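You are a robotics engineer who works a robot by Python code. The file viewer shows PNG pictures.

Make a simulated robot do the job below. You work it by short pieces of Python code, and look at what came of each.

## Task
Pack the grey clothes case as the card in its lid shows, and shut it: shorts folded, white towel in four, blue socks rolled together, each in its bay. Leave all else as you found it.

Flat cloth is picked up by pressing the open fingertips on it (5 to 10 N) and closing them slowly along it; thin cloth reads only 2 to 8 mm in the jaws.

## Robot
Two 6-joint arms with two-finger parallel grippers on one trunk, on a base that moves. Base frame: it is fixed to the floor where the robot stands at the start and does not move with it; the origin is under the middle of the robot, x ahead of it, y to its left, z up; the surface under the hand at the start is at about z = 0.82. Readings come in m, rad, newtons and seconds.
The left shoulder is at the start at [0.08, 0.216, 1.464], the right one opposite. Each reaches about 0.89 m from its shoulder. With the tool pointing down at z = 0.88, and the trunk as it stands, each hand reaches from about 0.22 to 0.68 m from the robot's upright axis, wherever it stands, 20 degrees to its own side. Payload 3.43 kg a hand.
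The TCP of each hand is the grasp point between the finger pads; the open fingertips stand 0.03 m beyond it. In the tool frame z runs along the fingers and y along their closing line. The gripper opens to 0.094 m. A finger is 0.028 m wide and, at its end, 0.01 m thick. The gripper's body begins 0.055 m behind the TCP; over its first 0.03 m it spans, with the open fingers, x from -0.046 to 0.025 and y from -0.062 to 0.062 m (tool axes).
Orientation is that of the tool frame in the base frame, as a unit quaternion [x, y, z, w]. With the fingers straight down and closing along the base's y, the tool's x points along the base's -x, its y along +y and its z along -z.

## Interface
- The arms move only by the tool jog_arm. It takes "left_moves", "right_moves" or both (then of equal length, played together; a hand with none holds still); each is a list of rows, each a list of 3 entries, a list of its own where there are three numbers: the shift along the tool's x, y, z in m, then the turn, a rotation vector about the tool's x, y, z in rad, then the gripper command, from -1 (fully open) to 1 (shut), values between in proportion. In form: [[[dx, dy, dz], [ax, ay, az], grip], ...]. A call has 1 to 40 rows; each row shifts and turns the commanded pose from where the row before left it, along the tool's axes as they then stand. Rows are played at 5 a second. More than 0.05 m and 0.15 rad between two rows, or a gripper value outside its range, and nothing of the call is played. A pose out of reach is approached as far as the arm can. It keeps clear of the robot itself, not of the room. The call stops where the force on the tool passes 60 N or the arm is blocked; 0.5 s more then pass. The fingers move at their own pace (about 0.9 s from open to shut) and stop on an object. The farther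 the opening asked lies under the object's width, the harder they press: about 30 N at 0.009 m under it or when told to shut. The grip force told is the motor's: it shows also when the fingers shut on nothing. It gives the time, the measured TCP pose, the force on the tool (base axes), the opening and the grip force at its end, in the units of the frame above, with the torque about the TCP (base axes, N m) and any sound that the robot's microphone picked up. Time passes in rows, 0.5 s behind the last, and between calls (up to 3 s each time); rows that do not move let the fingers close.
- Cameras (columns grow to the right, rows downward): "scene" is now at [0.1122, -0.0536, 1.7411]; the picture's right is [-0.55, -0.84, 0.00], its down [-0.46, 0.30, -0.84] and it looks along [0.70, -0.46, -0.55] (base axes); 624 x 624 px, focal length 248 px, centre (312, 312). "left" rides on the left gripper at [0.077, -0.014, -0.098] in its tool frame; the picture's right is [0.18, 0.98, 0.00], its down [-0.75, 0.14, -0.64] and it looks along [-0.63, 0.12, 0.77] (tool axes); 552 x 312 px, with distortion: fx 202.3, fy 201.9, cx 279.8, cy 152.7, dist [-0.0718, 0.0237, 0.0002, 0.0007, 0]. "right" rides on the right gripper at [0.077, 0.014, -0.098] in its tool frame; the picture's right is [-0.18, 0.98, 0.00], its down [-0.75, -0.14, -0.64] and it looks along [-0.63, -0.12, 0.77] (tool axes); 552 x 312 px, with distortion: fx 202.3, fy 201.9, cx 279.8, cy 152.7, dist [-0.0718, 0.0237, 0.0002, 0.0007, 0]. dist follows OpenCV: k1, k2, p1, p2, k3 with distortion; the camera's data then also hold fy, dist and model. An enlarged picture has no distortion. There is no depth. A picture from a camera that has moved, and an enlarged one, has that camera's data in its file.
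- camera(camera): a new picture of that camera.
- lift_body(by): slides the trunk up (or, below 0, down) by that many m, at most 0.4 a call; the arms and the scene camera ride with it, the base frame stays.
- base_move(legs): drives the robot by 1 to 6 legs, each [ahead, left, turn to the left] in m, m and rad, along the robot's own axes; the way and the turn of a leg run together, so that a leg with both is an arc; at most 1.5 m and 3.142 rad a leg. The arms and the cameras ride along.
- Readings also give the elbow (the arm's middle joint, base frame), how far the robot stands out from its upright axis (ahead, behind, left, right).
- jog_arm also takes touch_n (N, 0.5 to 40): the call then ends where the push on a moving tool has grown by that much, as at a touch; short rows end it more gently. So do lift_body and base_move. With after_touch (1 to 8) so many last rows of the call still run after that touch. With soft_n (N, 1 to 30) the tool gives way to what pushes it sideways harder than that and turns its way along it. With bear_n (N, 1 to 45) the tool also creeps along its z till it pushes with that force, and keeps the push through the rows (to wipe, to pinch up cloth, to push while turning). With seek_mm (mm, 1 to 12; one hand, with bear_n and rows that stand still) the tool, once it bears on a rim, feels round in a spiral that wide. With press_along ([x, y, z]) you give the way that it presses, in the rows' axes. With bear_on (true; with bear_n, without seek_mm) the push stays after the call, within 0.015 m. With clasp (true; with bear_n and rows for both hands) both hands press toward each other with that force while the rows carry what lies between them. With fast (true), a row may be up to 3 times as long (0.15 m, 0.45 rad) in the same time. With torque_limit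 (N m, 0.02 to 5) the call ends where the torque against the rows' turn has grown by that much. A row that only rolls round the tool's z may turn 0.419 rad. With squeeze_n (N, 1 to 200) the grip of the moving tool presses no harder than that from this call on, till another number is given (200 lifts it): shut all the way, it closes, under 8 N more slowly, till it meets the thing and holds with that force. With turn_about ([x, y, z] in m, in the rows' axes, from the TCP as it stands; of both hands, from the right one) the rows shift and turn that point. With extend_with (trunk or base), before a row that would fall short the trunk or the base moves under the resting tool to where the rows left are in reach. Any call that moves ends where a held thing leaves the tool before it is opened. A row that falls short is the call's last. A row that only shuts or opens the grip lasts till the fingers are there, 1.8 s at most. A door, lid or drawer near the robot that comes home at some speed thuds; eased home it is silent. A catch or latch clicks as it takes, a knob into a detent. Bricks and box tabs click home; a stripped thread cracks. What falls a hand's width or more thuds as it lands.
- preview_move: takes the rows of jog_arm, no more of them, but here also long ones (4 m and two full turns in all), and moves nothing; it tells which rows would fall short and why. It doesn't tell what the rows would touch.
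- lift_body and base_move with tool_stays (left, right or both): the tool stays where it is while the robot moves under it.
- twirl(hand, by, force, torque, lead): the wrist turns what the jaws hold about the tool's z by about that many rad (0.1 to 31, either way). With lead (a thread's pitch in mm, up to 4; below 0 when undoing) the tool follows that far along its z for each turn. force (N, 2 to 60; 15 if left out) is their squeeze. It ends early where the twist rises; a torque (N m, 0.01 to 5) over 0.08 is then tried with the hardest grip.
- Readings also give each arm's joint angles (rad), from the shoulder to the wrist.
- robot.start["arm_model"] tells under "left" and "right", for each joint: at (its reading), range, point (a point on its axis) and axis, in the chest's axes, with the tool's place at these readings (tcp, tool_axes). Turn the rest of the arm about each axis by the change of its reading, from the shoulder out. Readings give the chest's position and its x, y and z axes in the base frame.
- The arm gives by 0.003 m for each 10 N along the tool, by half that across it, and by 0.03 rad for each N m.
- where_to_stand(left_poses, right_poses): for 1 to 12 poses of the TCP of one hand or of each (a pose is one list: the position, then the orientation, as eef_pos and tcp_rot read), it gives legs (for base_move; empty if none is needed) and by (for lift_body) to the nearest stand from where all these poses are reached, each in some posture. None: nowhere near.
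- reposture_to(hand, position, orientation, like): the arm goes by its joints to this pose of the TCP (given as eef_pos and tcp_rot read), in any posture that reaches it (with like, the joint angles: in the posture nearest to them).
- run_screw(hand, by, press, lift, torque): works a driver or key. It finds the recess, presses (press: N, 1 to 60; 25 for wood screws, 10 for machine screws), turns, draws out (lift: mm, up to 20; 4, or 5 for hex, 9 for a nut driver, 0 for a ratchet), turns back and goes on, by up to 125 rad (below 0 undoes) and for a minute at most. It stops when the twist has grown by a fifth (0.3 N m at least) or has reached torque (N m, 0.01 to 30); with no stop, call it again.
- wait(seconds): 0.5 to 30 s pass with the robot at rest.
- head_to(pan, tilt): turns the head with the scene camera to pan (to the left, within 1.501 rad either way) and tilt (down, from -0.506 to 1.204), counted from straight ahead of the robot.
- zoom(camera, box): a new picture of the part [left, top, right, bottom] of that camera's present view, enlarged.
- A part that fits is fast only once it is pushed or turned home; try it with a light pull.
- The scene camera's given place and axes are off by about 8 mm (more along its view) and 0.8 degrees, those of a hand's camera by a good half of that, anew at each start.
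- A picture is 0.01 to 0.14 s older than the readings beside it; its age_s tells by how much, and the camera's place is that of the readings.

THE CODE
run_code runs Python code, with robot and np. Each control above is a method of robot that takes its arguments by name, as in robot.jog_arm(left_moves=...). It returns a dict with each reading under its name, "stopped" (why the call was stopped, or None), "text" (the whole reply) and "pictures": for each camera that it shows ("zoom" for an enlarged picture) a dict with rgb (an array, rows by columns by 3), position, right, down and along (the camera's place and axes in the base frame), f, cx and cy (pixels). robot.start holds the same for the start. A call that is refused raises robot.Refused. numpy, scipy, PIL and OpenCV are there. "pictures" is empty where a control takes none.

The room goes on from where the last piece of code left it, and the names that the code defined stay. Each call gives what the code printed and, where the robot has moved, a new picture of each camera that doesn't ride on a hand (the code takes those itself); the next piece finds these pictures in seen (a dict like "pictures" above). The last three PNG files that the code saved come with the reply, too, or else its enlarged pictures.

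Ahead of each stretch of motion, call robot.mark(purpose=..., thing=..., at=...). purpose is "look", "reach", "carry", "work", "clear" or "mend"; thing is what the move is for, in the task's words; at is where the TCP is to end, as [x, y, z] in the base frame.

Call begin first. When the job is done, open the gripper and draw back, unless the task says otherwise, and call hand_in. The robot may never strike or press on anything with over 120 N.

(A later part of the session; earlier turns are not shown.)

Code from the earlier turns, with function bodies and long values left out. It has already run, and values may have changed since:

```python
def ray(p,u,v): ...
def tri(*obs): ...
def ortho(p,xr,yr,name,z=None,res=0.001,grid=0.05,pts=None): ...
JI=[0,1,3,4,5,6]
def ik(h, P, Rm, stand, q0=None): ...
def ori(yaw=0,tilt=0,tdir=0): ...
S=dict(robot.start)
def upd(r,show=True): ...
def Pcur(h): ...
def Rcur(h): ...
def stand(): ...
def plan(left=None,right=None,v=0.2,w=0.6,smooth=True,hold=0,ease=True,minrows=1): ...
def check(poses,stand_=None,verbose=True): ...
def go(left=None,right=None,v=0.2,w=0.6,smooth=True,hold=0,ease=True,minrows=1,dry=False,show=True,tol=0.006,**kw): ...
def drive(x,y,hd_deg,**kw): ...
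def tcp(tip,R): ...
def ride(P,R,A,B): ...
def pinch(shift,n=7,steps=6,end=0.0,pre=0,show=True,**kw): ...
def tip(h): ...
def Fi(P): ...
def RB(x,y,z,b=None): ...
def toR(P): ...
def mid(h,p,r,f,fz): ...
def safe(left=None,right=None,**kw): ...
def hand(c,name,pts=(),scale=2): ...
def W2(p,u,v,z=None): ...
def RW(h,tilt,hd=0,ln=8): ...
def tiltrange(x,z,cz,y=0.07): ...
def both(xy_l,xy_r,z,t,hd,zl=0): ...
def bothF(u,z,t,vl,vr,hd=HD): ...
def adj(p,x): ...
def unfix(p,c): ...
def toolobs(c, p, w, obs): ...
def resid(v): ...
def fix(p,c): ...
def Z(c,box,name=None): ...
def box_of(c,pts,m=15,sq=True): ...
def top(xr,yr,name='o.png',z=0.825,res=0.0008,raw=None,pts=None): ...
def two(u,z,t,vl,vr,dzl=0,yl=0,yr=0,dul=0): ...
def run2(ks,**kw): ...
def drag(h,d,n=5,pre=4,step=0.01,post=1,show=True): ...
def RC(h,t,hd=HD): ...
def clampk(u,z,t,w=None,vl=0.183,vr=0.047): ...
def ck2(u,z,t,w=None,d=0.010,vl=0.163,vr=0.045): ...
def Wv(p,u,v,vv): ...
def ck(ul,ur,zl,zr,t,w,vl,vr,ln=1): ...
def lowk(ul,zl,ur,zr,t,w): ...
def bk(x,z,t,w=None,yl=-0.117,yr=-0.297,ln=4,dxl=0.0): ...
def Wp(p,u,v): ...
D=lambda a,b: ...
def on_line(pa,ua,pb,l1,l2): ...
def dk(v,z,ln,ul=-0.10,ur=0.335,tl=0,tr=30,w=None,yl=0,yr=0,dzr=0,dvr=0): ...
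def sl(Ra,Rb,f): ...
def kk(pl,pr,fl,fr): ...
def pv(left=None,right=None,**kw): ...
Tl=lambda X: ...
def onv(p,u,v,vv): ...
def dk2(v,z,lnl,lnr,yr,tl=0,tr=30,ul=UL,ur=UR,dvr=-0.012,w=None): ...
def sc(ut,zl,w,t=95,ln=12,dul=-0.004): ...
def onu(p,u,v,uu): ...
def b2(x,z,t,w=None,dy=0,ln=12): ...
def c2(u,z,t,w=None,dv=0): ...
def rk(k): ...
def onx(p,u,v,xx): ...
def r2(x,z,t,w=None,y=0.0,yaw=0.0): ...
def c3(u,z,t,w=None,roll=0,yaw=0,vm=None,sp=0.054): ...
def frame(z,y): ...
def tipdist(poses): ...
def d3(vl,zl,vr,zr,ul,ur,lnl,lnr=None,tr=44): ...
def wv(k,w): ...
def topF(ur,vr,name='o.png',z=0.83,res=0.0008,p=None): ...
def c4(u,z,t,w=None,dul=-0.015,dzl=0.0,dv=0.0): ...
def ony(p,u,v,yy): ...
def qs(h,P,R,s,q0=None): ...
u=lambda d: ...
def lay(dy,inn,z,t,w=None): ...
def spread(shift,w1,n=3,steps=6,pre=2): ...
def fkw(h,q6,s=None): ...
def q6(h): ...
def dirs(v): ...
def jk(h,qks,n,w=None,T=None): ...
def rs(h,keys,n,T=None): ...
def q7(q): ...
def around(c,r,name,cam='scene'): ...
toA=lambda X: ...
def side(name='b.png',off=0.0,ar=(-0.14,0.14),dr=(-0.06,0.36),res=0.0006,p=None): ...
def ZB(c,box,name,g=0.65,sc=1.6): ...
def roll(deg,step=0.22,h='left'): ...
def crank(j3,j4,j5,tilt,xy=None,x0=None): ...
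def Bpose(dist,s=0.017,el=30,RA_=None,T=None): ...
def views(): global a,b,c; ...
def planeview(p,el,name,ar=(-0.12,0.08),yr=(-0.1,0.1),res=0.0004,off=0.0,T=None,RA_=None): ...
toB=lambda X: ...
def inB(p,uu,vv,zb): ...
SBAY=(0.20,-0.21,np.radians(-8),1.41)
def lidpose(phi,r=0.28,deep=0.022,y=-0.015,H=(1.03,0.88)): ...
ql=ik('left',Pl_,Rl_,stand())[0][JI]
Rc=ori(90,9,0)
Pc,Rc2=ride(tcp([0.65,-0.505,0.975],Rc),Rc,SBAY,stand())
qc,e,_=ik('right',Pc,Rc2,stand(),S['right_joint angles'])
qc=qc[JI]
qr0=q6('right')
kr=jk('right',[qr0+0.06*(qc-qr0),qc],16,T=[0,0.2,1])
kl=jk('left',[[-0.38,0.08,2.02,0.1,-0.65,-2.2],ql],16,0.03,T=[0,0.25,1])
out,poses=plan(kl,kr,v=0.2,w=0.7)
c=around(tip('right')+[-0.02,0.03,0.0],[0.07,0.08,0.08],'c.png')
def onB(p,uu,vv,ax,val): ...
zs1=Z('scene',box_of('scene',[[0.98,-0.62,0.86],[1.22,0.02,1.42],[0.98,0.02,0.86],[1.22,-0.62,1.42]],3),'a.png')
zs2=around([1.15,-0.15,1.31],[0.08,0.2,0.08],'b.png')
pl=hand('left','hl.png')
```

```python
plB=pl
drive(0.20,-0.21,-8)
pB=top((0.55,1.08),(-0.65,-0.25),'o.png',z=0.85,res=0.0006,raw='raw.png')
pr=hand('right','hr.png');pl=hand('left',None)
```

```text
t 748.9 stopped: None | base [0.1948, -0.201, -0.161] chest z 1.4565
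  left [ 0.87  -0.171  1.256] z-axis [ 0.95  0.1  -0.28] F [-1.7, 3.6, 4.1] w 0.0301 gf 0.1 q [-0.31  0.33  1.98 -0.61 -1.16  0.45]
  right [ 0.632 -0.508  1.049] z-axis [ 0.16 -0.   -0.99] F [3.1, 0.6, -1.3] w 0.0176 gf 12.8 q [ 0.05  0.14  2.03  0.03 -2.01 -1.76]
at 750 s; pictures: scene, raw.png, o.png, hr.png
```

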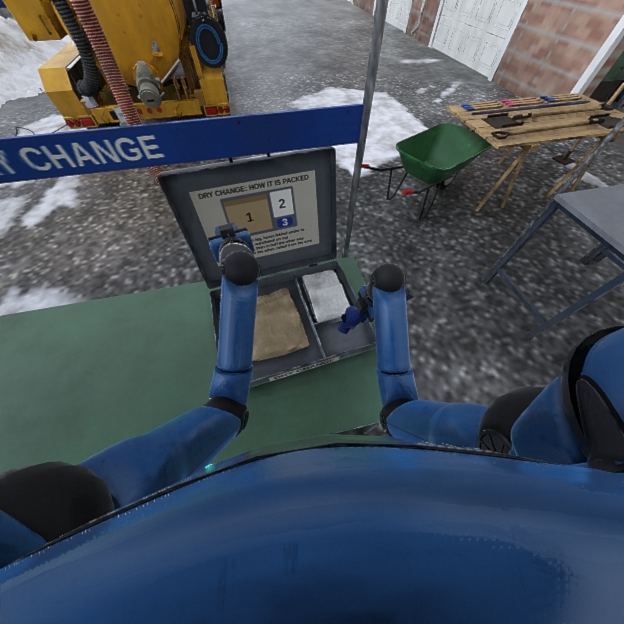

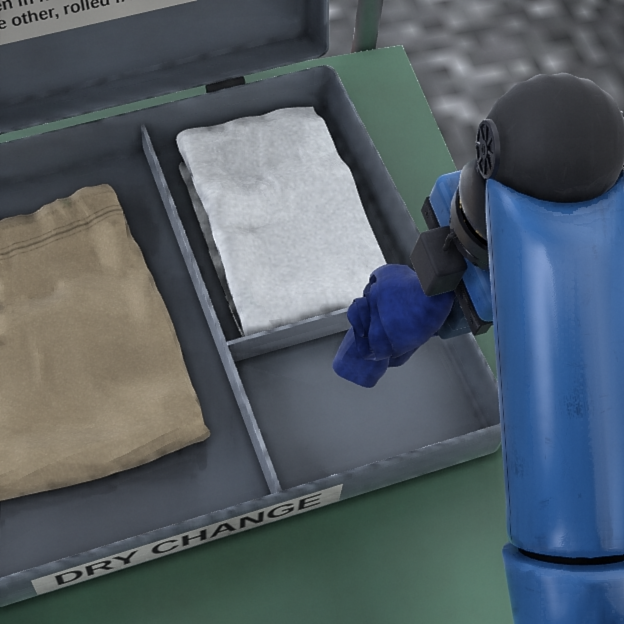

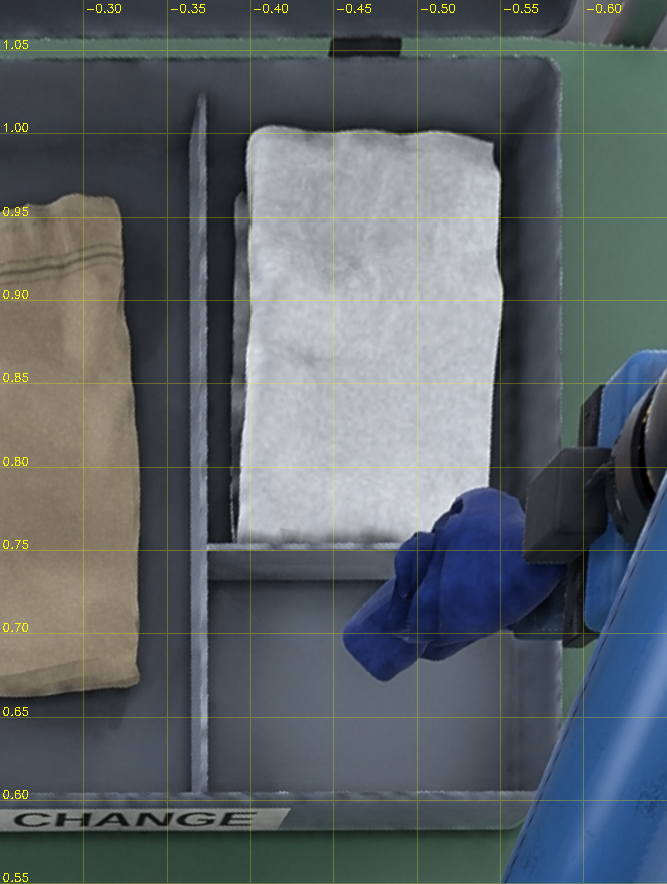

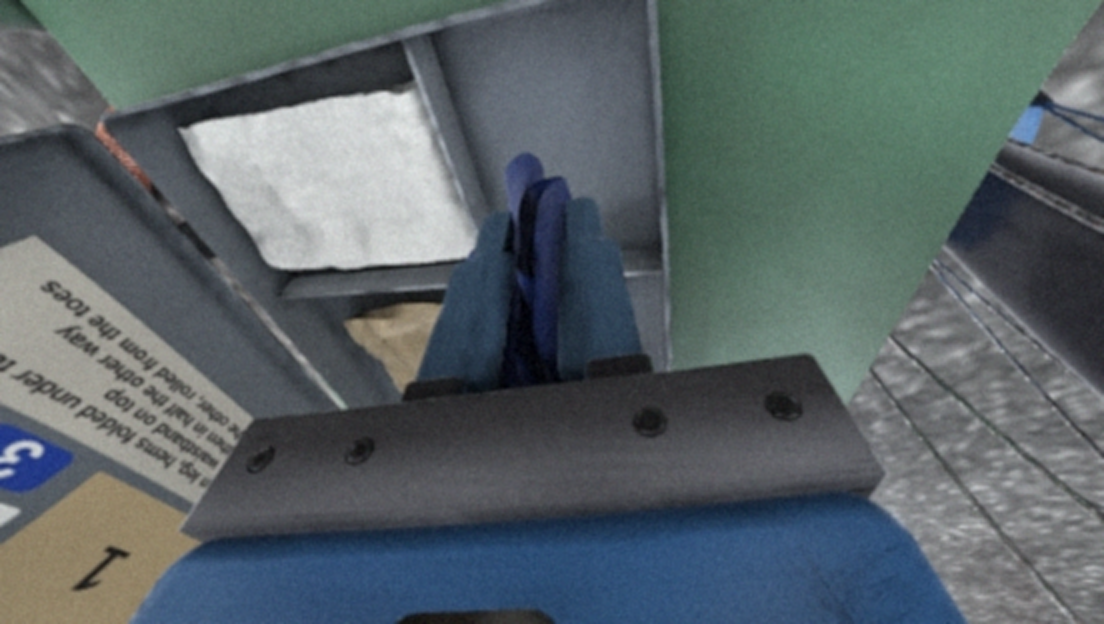

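```python
def bk3(x,z,t,w=None,y=-0.507):
    R=ori(90,t,0);return (tcp([x,y,z],R),R,w)
robot.mark(purpose='carry',thing='blue socks',at=bk3(0.708,0.843,-5)[0].tolist())
safe(right=[bk3(0.655,0.965,5),bk3(0.662,0.905,-4),bk3(0.672,0.888,-7),bk3(0.698,0.866,-8),bk3(0.708,0.845,-5)],v=0.07,hold=1)
c=around([0.68,-0.47,0.86],[0.09,0.11,0.04],'c.png');pr=hand('right','hr.png')
```

```text
t 753.5 stopped: None | base [0.1948, -0.2009, -0.161] chest z 1.4566
  left [ 0.869 -0.169  1.256] z-axis [ 0.95  0.1  -0.28] F [-2.1, 2.5, 3.2] w 0.0301 gf 0.0 q [-0.31  0.33  1.98 -0.61 -1.16  0.45]
  right [ 0.71  -0.506  0.875] z-axis [-0.09 -0.   -1.  ] F [3.3, -1.5, 1.0] w 0.0173 gf 12.5 q [-0.    0.42  1.07 -0.02 -1.58 -1.73]
at 754 s; pictures: scene, c.png, hr.png
```

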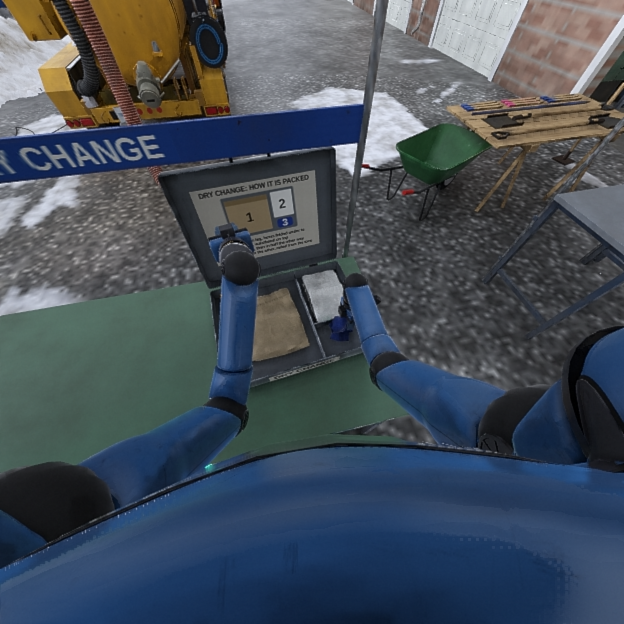

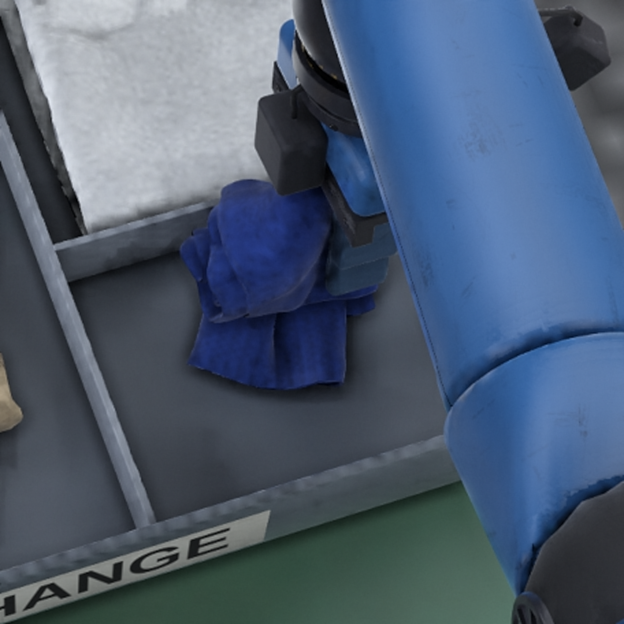

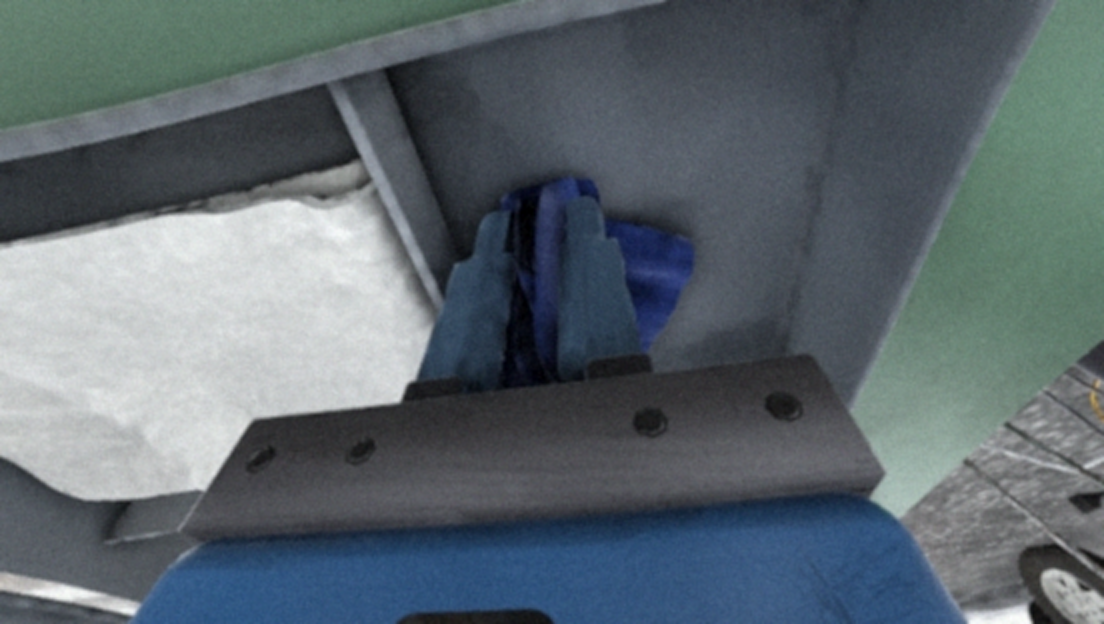

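```python
safe(right=[bk3(0.707,0.841,10),bk3(0.705,0.841,30)],v=0.05,w=0.4,hold=1)
c=around([0.68,-0.47,0.86],[0.09,0.11,0.04],'c.png');pr=hand('right','hr.png')
```

```text
t 755.9 stopped: None | base [0.1948, -0.2009, -0.161] chest z 1.4565
  left [ 0.87  -0.169  1.256] z-axis [ 0.95  0.1  -0.28] F [-2.1, 2.5, 3.1] w 0.0301 gf 0.1 q [-0.31  0.33  1.98 -0.61 -1.16  0.45]
  right [ 0.69  -0.507  0.867] z-axis [ 0.5  -0.   -0.87] F [3.4, -0.9, -0.2] w 0.0173 gf 12.9 q [ 0.06  0.02  1.51  0.13 -1.03 -1.84]
at 756 s; pictures: scene, c.png, hr.png
```

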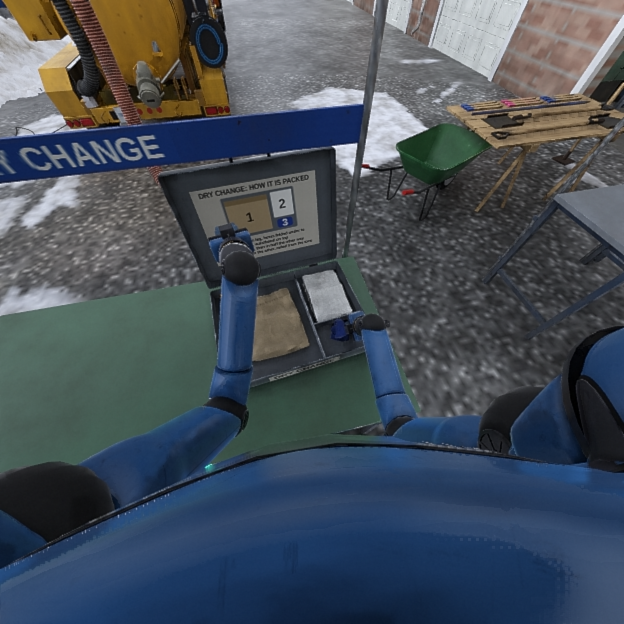

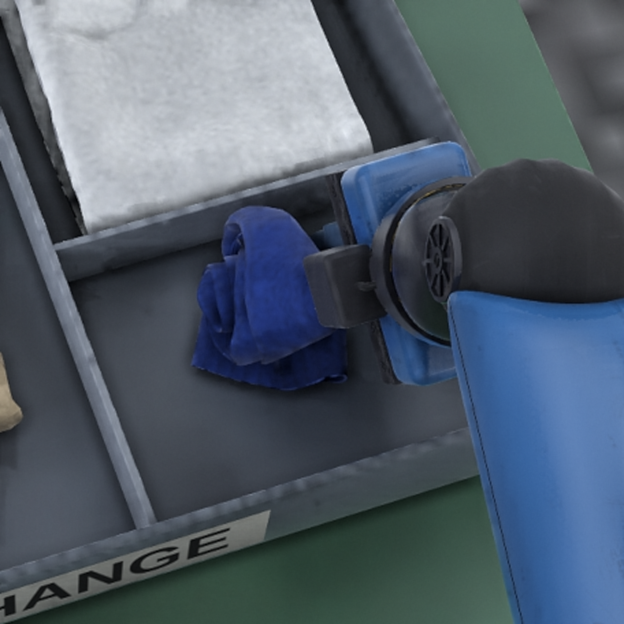

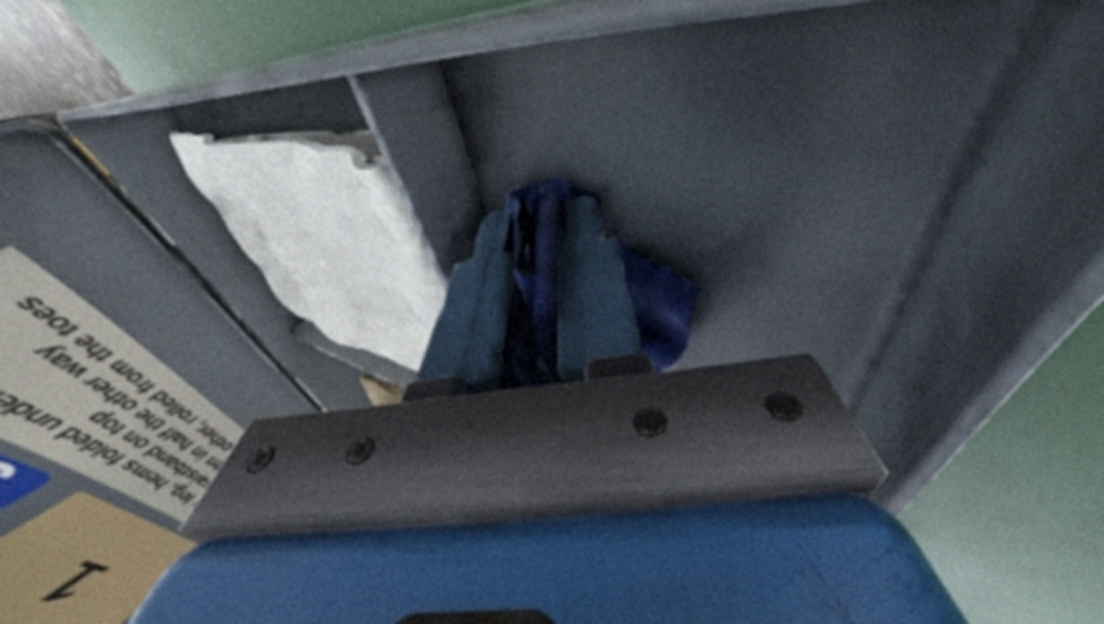

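```python
robot.mark(purpose='clear',thing='blue socks',at=bk3(0.66,0.97,22,y=-0.535)[0].tolist())
go(right=[bk3(0.705,0.848,30,0.046)],v=0.02,hold=2,minrows=3,squeeze_n=200)
safe(right=[bk3(0.702,0.858,28,y=-0.533),bk3(0.69,0.895,26,y=-0.54),bk3(0.66,0.95,24,y=-0.54)],v=0.07,hold=1)
c=around([0.68,-0.47,0.86],[0.09,0.11,0.04],'c.png');pr=hand('right','hr.png');b=ZB('right',[200,20,400,170],'b.png',g=0.6)
```

```text
t 757.2 stopped: None | base [0.1948, -0.2009, -0.161] chest z 1.4565
  left [ 0.87  -0.169  1.256] z-axis [ 0.95  0.1  -0.28] F [-2.1, 2.6, 3.1] w 0.0301 gf 0.0 q [-0.31  0.33  1.98 -0.61 -1.16  0.45]
  right [ 0.69  -0.507  0.874] z-axis [ 0.5   0.   -0.86] F [0.6, 0.4, -3.4] w 0.0464 gf 0.0 q [ 0.06  0.01  1.54  0.13 -1.04 -1.83]
t 759.8 stopped: None | base [0.1948, -0.2009, -0.161] chest z 1.4565
  left [ 0.869 -0.17   1.256] z-axis [ 0.95  0.1  -0.28] F [-2.1, 2.6, 3.2] w 0.0301 gf 0.1 q [-0.31  0.33  1.98 -0.61 -1.16  0.45]
  right [ 0.647 -0.539  0.978] z-axis [ 0.41 -0.   -0.91] F [1.4, 1.2, -0.1] w 0.0464 gf 0.0 q [ 0.17 -0.01  1.92  0.13 -1.51 -1.88]
at 760 s; pictures: scene, c.png, hr.png, b.png
```

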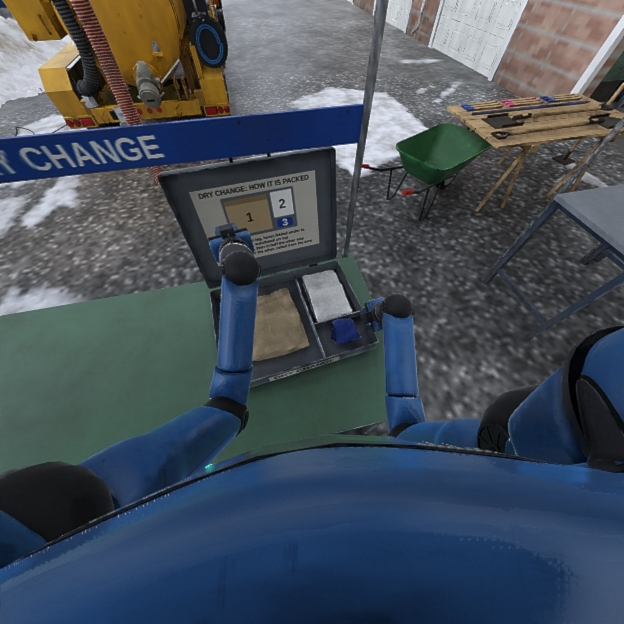

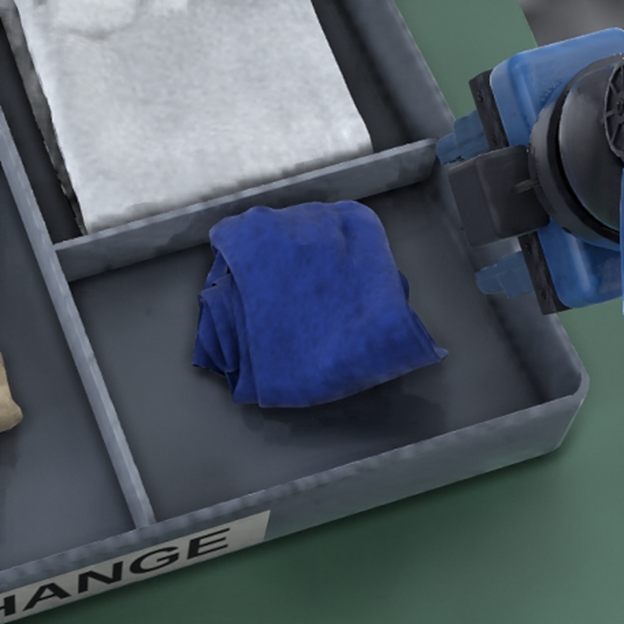

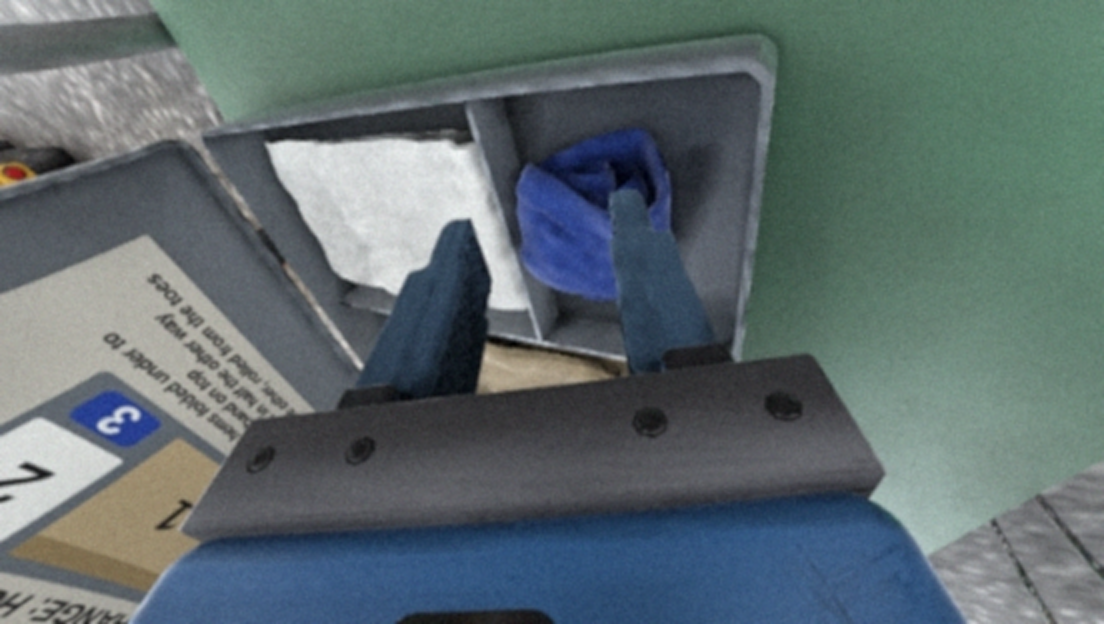

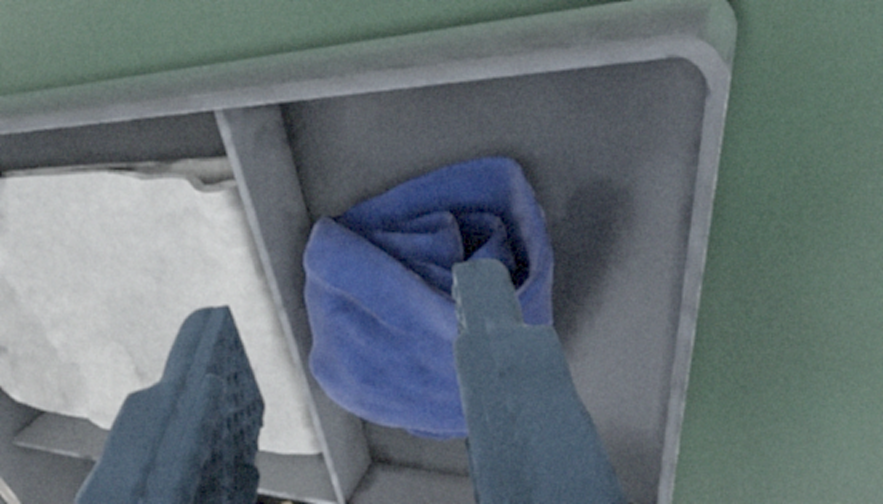

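```python
s=1.6
for nm,o in [('heel tip',((c,446,353),(b,508/s,158/s))),('far top corner',((c,365,203),(b,322/s,218/s)))]:
    print(nm,tri(*o))
ortho(c,(0.58,0.80),(-0.60,-0.35),'a.png',z=0.848,res=0.0004,grid=0.02)
c2=around([0.68,-0.47,0.85],[0.055,0.06,0.025],'c.png')
pl=hand('left','hl.png')
```

```text
heel tip (array([ 0.654, -0.536,  0.832]), [0.0029489443878558353, 0.002948944387855684])
far top corner (array([ 0.726, -0.524,  0.852]), [0.002860221379121654, 0.0028602213791215896])
at 760 s; pictures: a.png, c.png, hl.png
```

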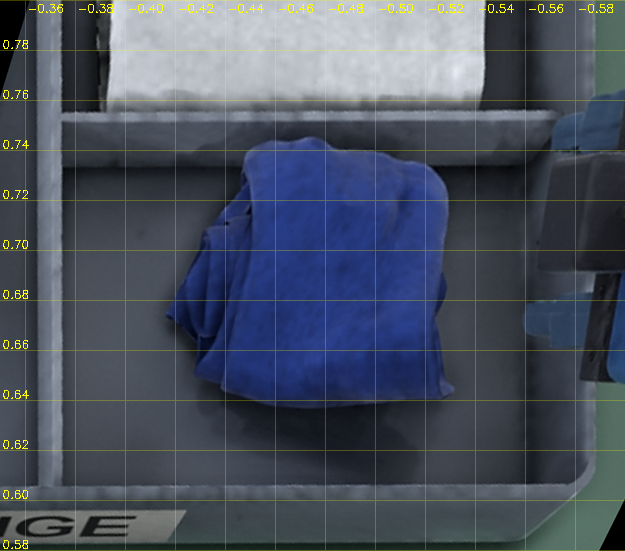

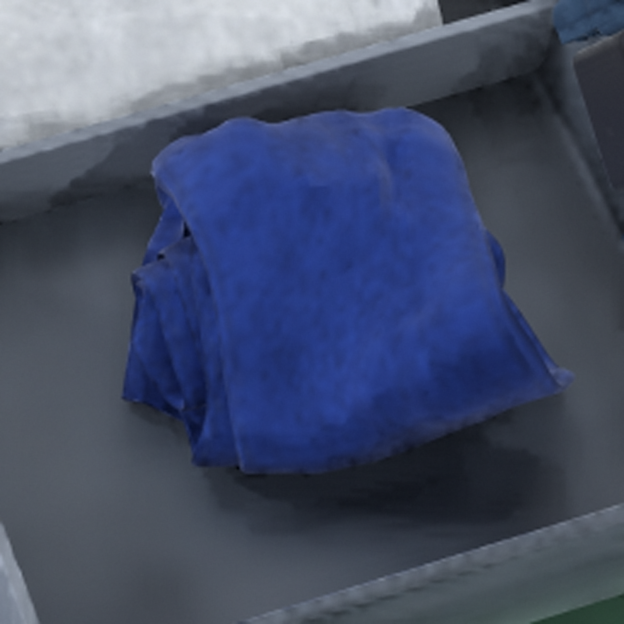

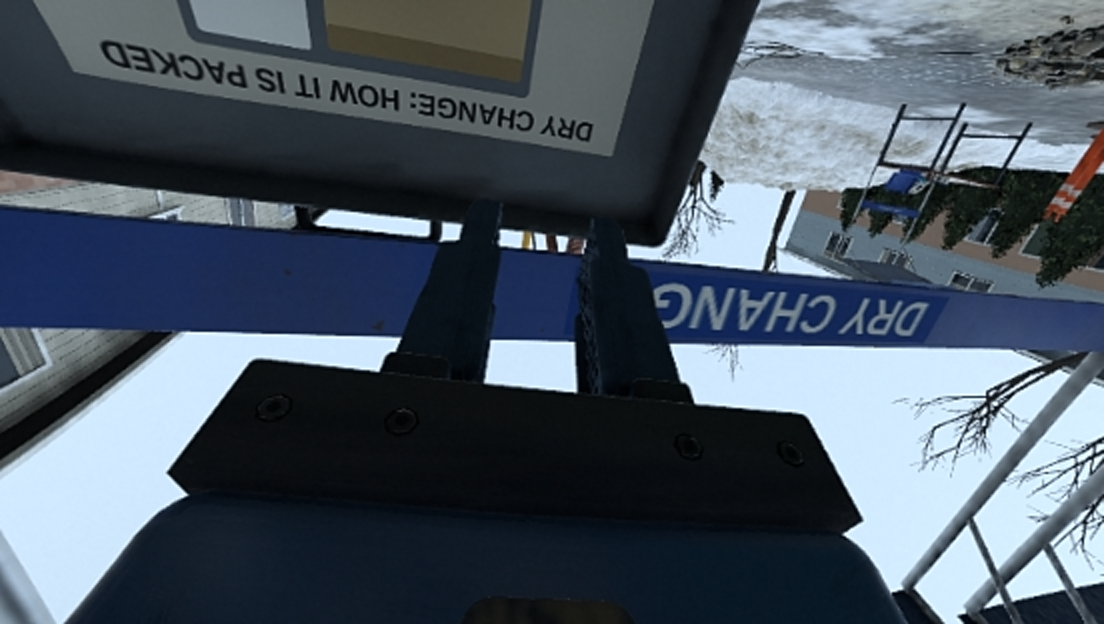

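```python
a=ZB('left',[130,80,240,135],'a.png',g=0.5,sc=1.8)
zs3=around([1.15,-0.3,1.31],[0.05,0.12,0.05],'b.png')
zs4=Z('scene',box_of('scene',[[0.98,-0.62,0.86],[1.22,0.02,1.42],[0.98,0.02,0.86],[1.22,-0.62,1.42]],3),'c.png')
print(pl['position'],zs3['position'],zs2['position'])
```

```text
[ 0.757 -0.19   1.208] [ 0.285 -0.223  1.695] [0.302 0.39  1.695]
at 760 s; pictures: a.png, b.png, c.png
```

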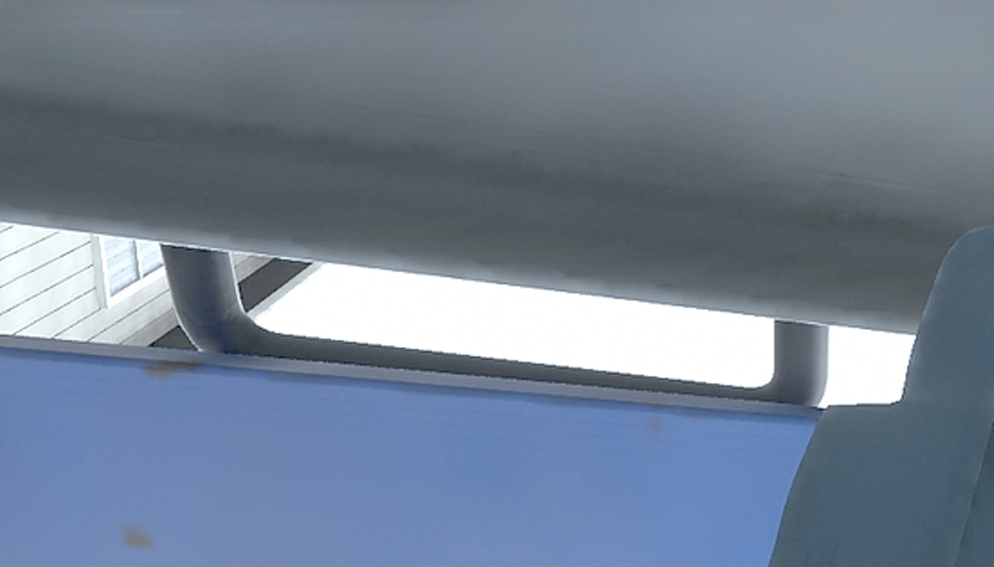

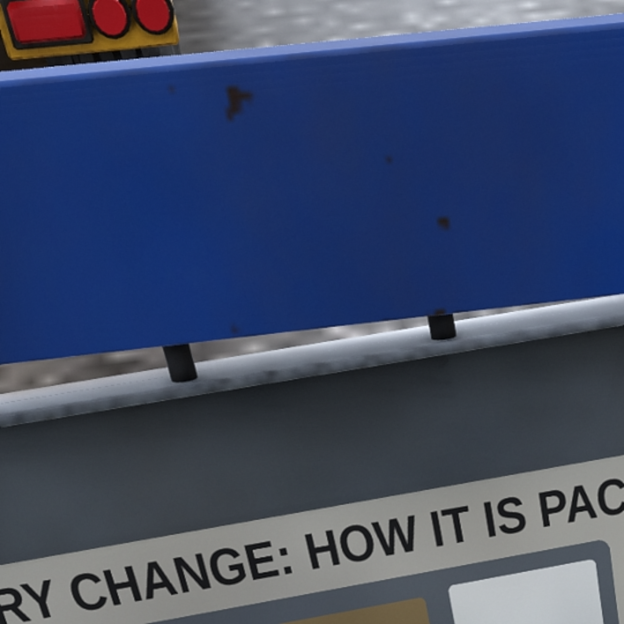

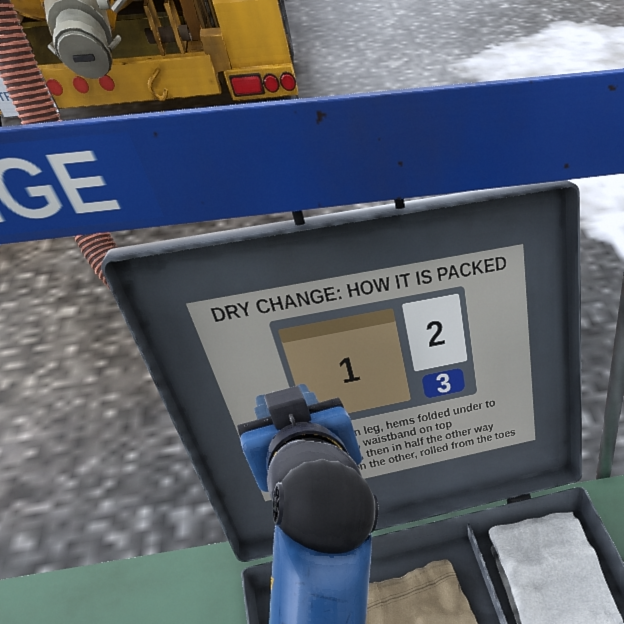

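```python
s=1.8
print('rust1',tri((zs3,234,328),(a,655/s,425/s)))
print('rust2',tri((zs3,440,312),(a,160/s,371/s)))
print('postL base',tri((zs3,184,379),(zs2,367,328)),tri((zs3,182,372),(a,801/s,322/s)))
print('postR base',tri((zs3,443,337),(zs2,497,315)),tri((zs3,442,330),(a,195/s,248/s)))
print('lid TL',tri((zs4,106,263),(zs1,73,233),(pl,662/2,245/2)))
print('lid TR',tri((zs4,577,186),(zs1,541,184)))
print('lid BL',tri((zs4,241,561),(zs1,31,574)))
print('lid BR',tri((zs4,580,480),(zs1,388,524)))
print('hingeR',tri((zs4,519,498),(zs1,315,538)))
print('case back L',tri((zs4,245,572),(zs1,27,590)),'R',tri((zs4,584,489),(zs1,381,533)))
for x in (1.16,1.17,1.18):
    print(x,'bar under',onx(a,520/s,360/s,x))
print('banner lower edge',onx(a,520/s,372/s,1.135))
```

```text
rust1 (array([ 1.117, -0.255,  1.325]), [3.1535943165896954e-05, 3.153594316574072e-05])
rust2 (array([ 1.108, -0.343,  1.323]), [0.0008141556901960261, 0.0008141556901958899])
postL base (array([ 1.141, -0.229,  1.297]), [0.00020841320448908505, 0.0002084132044889563]) (array([ 1.133, -0.229,  1.304]), [0.00019142366674754764, 0.0001914236667475661])
postR base (array([ 1.142, -0.349,  1.296]), [0.0004287232122411521, 0.0004287232122411073]) (array([ 1.133, -0.346,  1.305]), [0.001409831215123846, 0.0014098312151237511])
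lid TL (array([ 1.129, -0.011,  1.295]), [0.001615938160988414, 0.00089629658063992, 0.00105421662968952])
lid TR (array([ 1.134, -0.573,  1.294]), [0.0003646533502295284, 0.0003646533502293172])
lid BL (array([ 1.024, -0.011,  0.891]), [0.0006518150741320558, 0.0006518150741318698])
lid BR (array([ 1.018, -0.566,  0.894]), [0.0016123610471222734, 0.0016123610471224863])
hingeR (array([ 1.027, -0.462,  0.877]), [0.0013175477630678826, 0.0013175477630676627])
case back L (array([ 1.02 , -0.008,  0.865]), [0.001448292191123728, 0.001448292191123574]) R (array([ 1.026, -0.578,  0.864]), [0.00034661280843363416, 0.0003466128084331587])
1.16 bar under [ 1.16  -0.292  1.328]
1.17 bar under [ 1.17  -0.294  1.331]
1.18 bar under [ 1.18  -0.297  1.334]
banner lower edge [ 1.135 -0.286  1.323]
at 760 s; pictures: none, as the robot has not moved
```

```python
HG=np.array([1.027,0.877])
def lidpt(phi,r,n,y):
    a=np.radians(phi);return np.array([HG[0]-r*np.sin(a)+n*np.cos(a),y,HG[1]+r*np.cos(a)+n*np.sin(a)])
def Lp(phi,deep=0.018,r=0.27,pitch=None,y=-0.008,w=None):
    pitch=phi if pitch is None else pitch;a=np.radians(pitch);R=frame([np.cos(a),0,np.sin(a)],[0,1,0])
    c=lidpt(phi,r,-0.005+deep-0.009,y)
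    return tcp(c+0.009*R[:,2],R),R,w
def Hp(phi,down,back=0.0,w=None,r=0.466,n=0.004,y=-0.289):
    R=ori(90,90-down,0);return tcp(lidpt(phi,r,n,y)+(0.016-back)*R[:,2],R),R,w
SLID=(0.215,0.01,np.radians(-15),1.4565)
q=S['left_joint angles']
for phi,pt in [(-14.6,-14.6),(0,-2),(15,9),(25,16),(35,23)]:
    P,R,_=Lp(phi,pitch=pt);q,e,pp=ik('left',P,R,SLID,q);print(phi,P,q[JI],round(e,4))
q=S['right_joint angles']
for phi,dn,bk_ in [(35,35,0.09),(35,35,0),(50,38,0),(70,42,0),(90,45,0),(90,45,0.08)]:
    P,R,_=Hp(phi,dn,bk_);q,e,pp=ik('right',P,R,SLID,q);print(phi,P,q[JI],round(e,4),pp[1])
```

```text
-14.6 [ 1.079 -0.008  1.143] [-0.107  0.658  1.033 -0.771 -0.525  0.796] 0.0
0 [ 1.01  -0.008  1.148] [-0.161  0.421  1.309 -1.159 -0.464  1.133] 0.0
15 [ 0.94  -0.008  1.136] [-0.224  0.237  1.419 -1.745 -0.487  1.685] 0.0
25 [ 0.896 -0.008  1.118] [-0.268  0.149  1.404 -2.11  -0.602  2.038] 0.0
35 [ 0.856 -0.008  1.092] [-0.311  0.099  1.311 -2.367 -0.794  2.294] 0.0
35 [ 0.678 -0.289  1.321] [-0.011  0.399  2.515  0.222 -1.961 -1.631] 0.0 [ 0.406 -0.262  1.137]
35 [ 0.752 -0.289  1.269] [-0.062  0.361  2.253  0.164 -1.663 -1.671] 0.0 [ 0.396 -0.251  1.131]
50 [ 0.662 -0.289  1.188] [-0.002  0.01   2.434  0.204 -1.554 -1.737] 0.0 [ 0.276 -0.229  1.095]
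70 [ 0.58  -0.289  1.05 ] [ 0.089 -0.397  2.332  0.285 -1.144 -1.932] 0.0 [ 0.137 -0.182  1.108]
90 [ 0.551 -0.289  0.891] [ 0.13  -0.455  1.892  0.414 -0.735 -2.17 ] 0.0 [ 0.12  -0.171  1.115]
90 [ 0.495 -0.289  0.947] [ 0.292 -0.627  2.159  0.498 -0.892 -2.313] 0.0 [ 0.081 -0.123  1.141]
at 760 s; pictures: none, as the robot has not moved
```

```python
P,R,_=Hp(38,32,0.085);print(P,*qs('right',P,R,SLID,S['right_joint angles']))
Pw,Rw=ride(P,R,SLID,stand())
robot.mark(purpose='reach',thing='lid of the case',at=Lp(-14.6)[0].tolist())
safe(right=[(Pcur('right')+[0.0,0.005,0.13],sl(Rcur('right'),Rw,0.45),None),(Pw,Rw,0.04)],v=0.25,w=0.6)
drive(0.215,0.01,-15)
pl=hand('left','hl.png')
zs5=Z('scene',box_of('scene',[[0.58,-0.6,0.82],[1.05,0.02,0.88],[0.58,0.02,0.82],[1.05,-0.6,0.88]],3),'c.png')
```

```text
[ 0.659 -0.289  1.299] [ 0.02  0.27  2.57  0.25 -1.84 -1.66] 0.0036 [ 0.36 -0.25  1.12]
t 762.2 stopped: None | base [0.1948, -0.2008, -0.161] chest z 1.4565
  left [ 0.869 -0.17   1.256] z-axis [ 0.95  0.1  -0.28] F [-2.8, 3.2, 3.0] w 0.0301 gf 0.1 q [-0.31  0.33  1.98 -0.61 -1.16  0.45]
  right [ 0.671 -0.454  1.299] z-axis [ 0.84  0.09 -0.54] F [2.9, -0.8, -0.9] w 0.0403 gf 0.0 q [ 0.    0.28  2.56  0.24 -1.84 -1.66]
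t 764.2 stopped: None | base [0.2143, 0.0056, -0.268] chest z 1.4565
  left [ 0.889 -0.037  1.256] z-axis [ 0.96  0.   -0.28] F [-1.2, 2.2, 0.4] w 0.0301 gf 0.0 q [-0.31  0.33  1.98 -0.61 -1.16  0.45]
  right [ 0.662 -0.3    1.298] z-axis [ 0.84 -0.   -0.54] F [3.0, 1.7, -1.7] w 0.0403 gf 0.0 q [ 0.    0.27  2.56  0.24 -1.84 -1.66]
at 764 s; pictures: scene, hl.png, c.png
```

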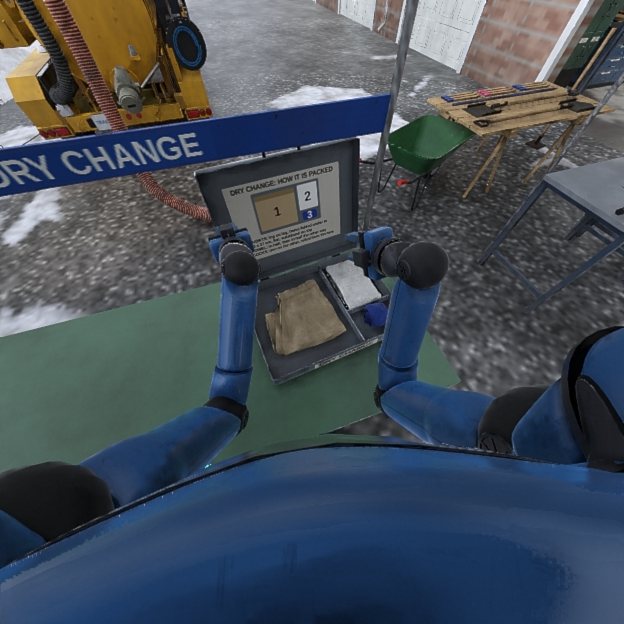

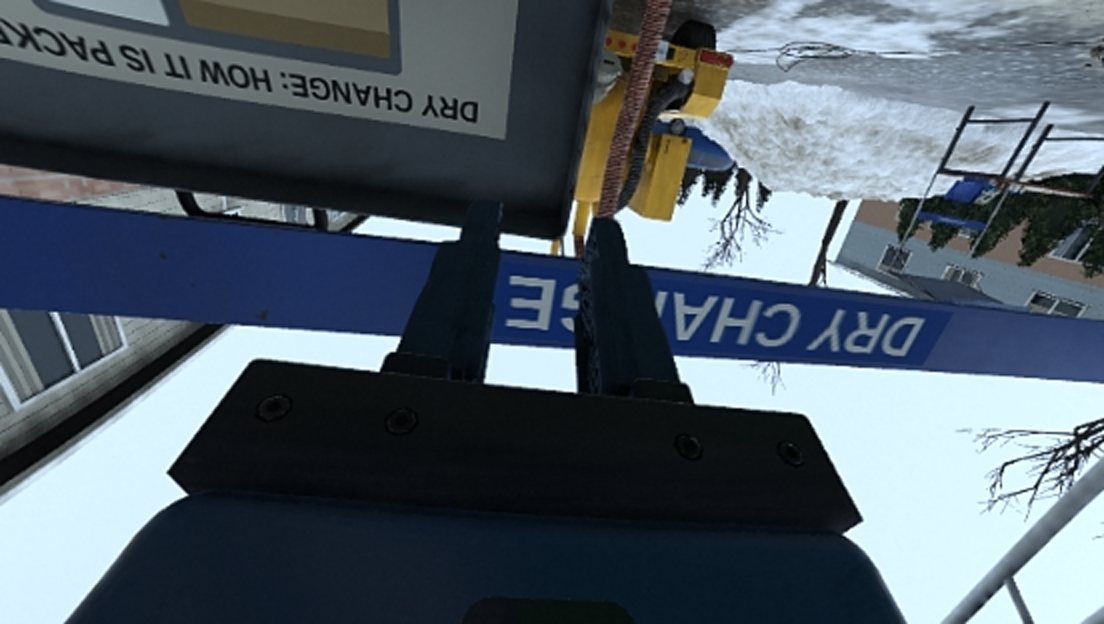

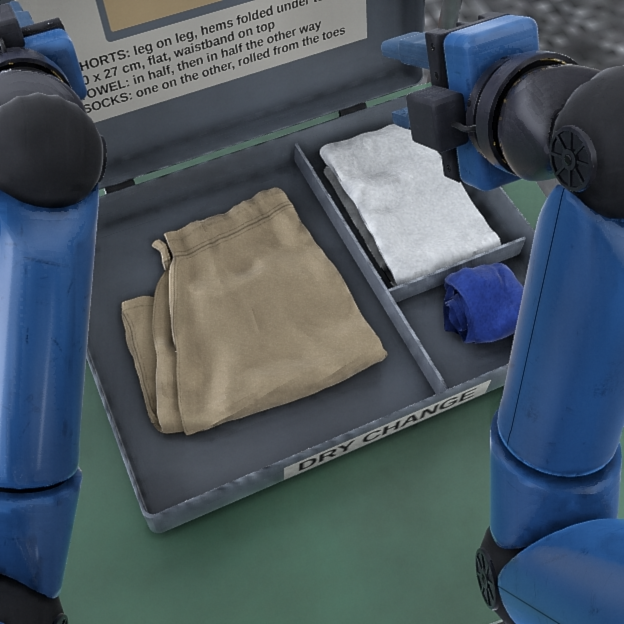

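```python
ortho(zs5,(0.57,1.06),(-0.60,0.02),'o.png',z=0.835,res=0.0007)
c2=around([0.69,-0.46,0.85],[0.05,0.05,0.025],'c.png')
a=ZB('left',[250,0,340,130],'a.png',g=0.5,sc=1.5)
```

```text
at 764 s; pictures: o.png, c.png, a.png
```

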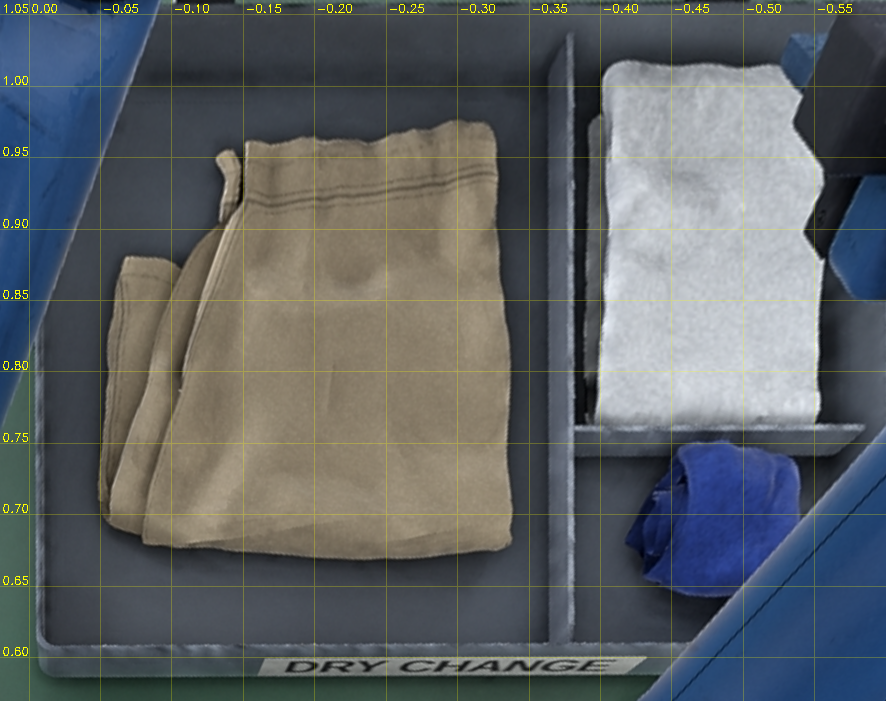

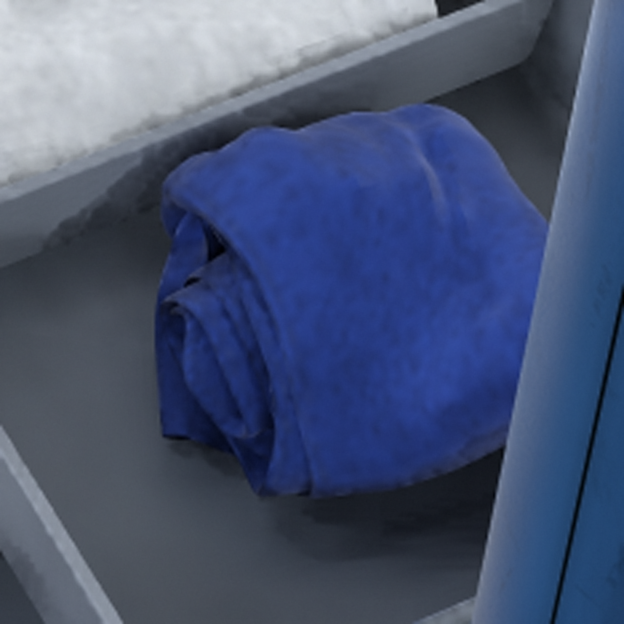

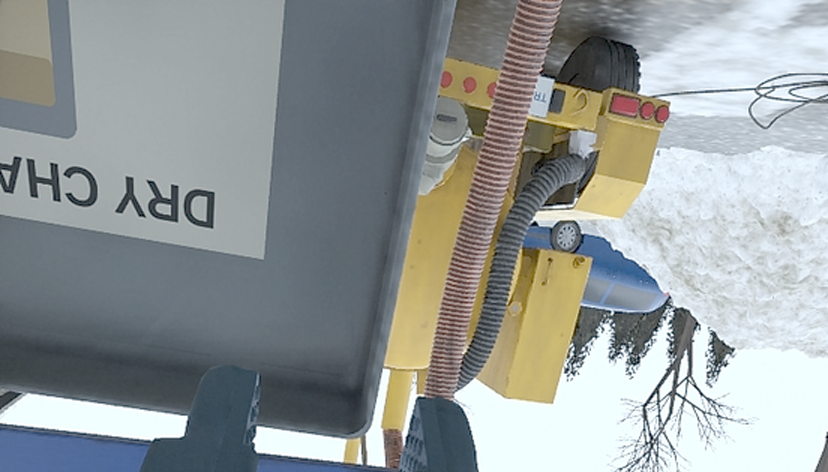

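```python
def onlid(p,uu,vv,phi=-14.6,n=-0.005):
    o,d=ray(p,uu,vv);N=np.array([np.cos(np.radians(phi)),0,np.sin(np.radians(phi))]);X0=lidpt(phi,0,n,0);return o+d*((X0-o)@N)/(d@N)
for uu,vv in [(456,5),(418,200),(372,415)]: print(onlid(a,uu/1.5,vv/1.5))
robot.mark(purpose='reach',thing='lid of the case',at=Lp(-14.6)[0].tolist())
safe([Lp(-14.6,deep=-0.10,w=0.04,r=0.29,y=-0.012),Lp(-14.6,deep=-0.025,w=0.04,y=-0.01)],v=0.18)
pl=hand('left','hl.png',pts=[lidpt(-14.6,r,-0.005,-0.008) for r in (0.2,0.24,0.27,0.3)]);pr=hand('right','hr.png')
c=around(tip('left'),0.08,'c.png')
```

```text
[ 1.086 -0.007  1.125]
[ 1.103 -0.006  1.188]
[ 1.129 -0.006  1.287]
t 765.9 stopped: None | base [0.2143, 0.0056, -0.268] chest z 1.4566
  left [ 1.037 -0.007  1.153] z-axis [ 0.97 -0.   -0.25] F [-1.5, 0.9, -1.3] w 0.039 gf 0.1 q [-0.12  0.52  1.3  -0.66 -0.64  0.66]
  right [ 0.662 -0.295  1.299] z-axis [ 0.84 -0.   -0.54] F [3.4, 0.3, -0.4] w 0.0403 gf 0.0 q [ 0.    0.27  2.56  0.24 -1.84 -1.66]
at 766 s; pictures: scene, hl.png, hr.png, c.png
```

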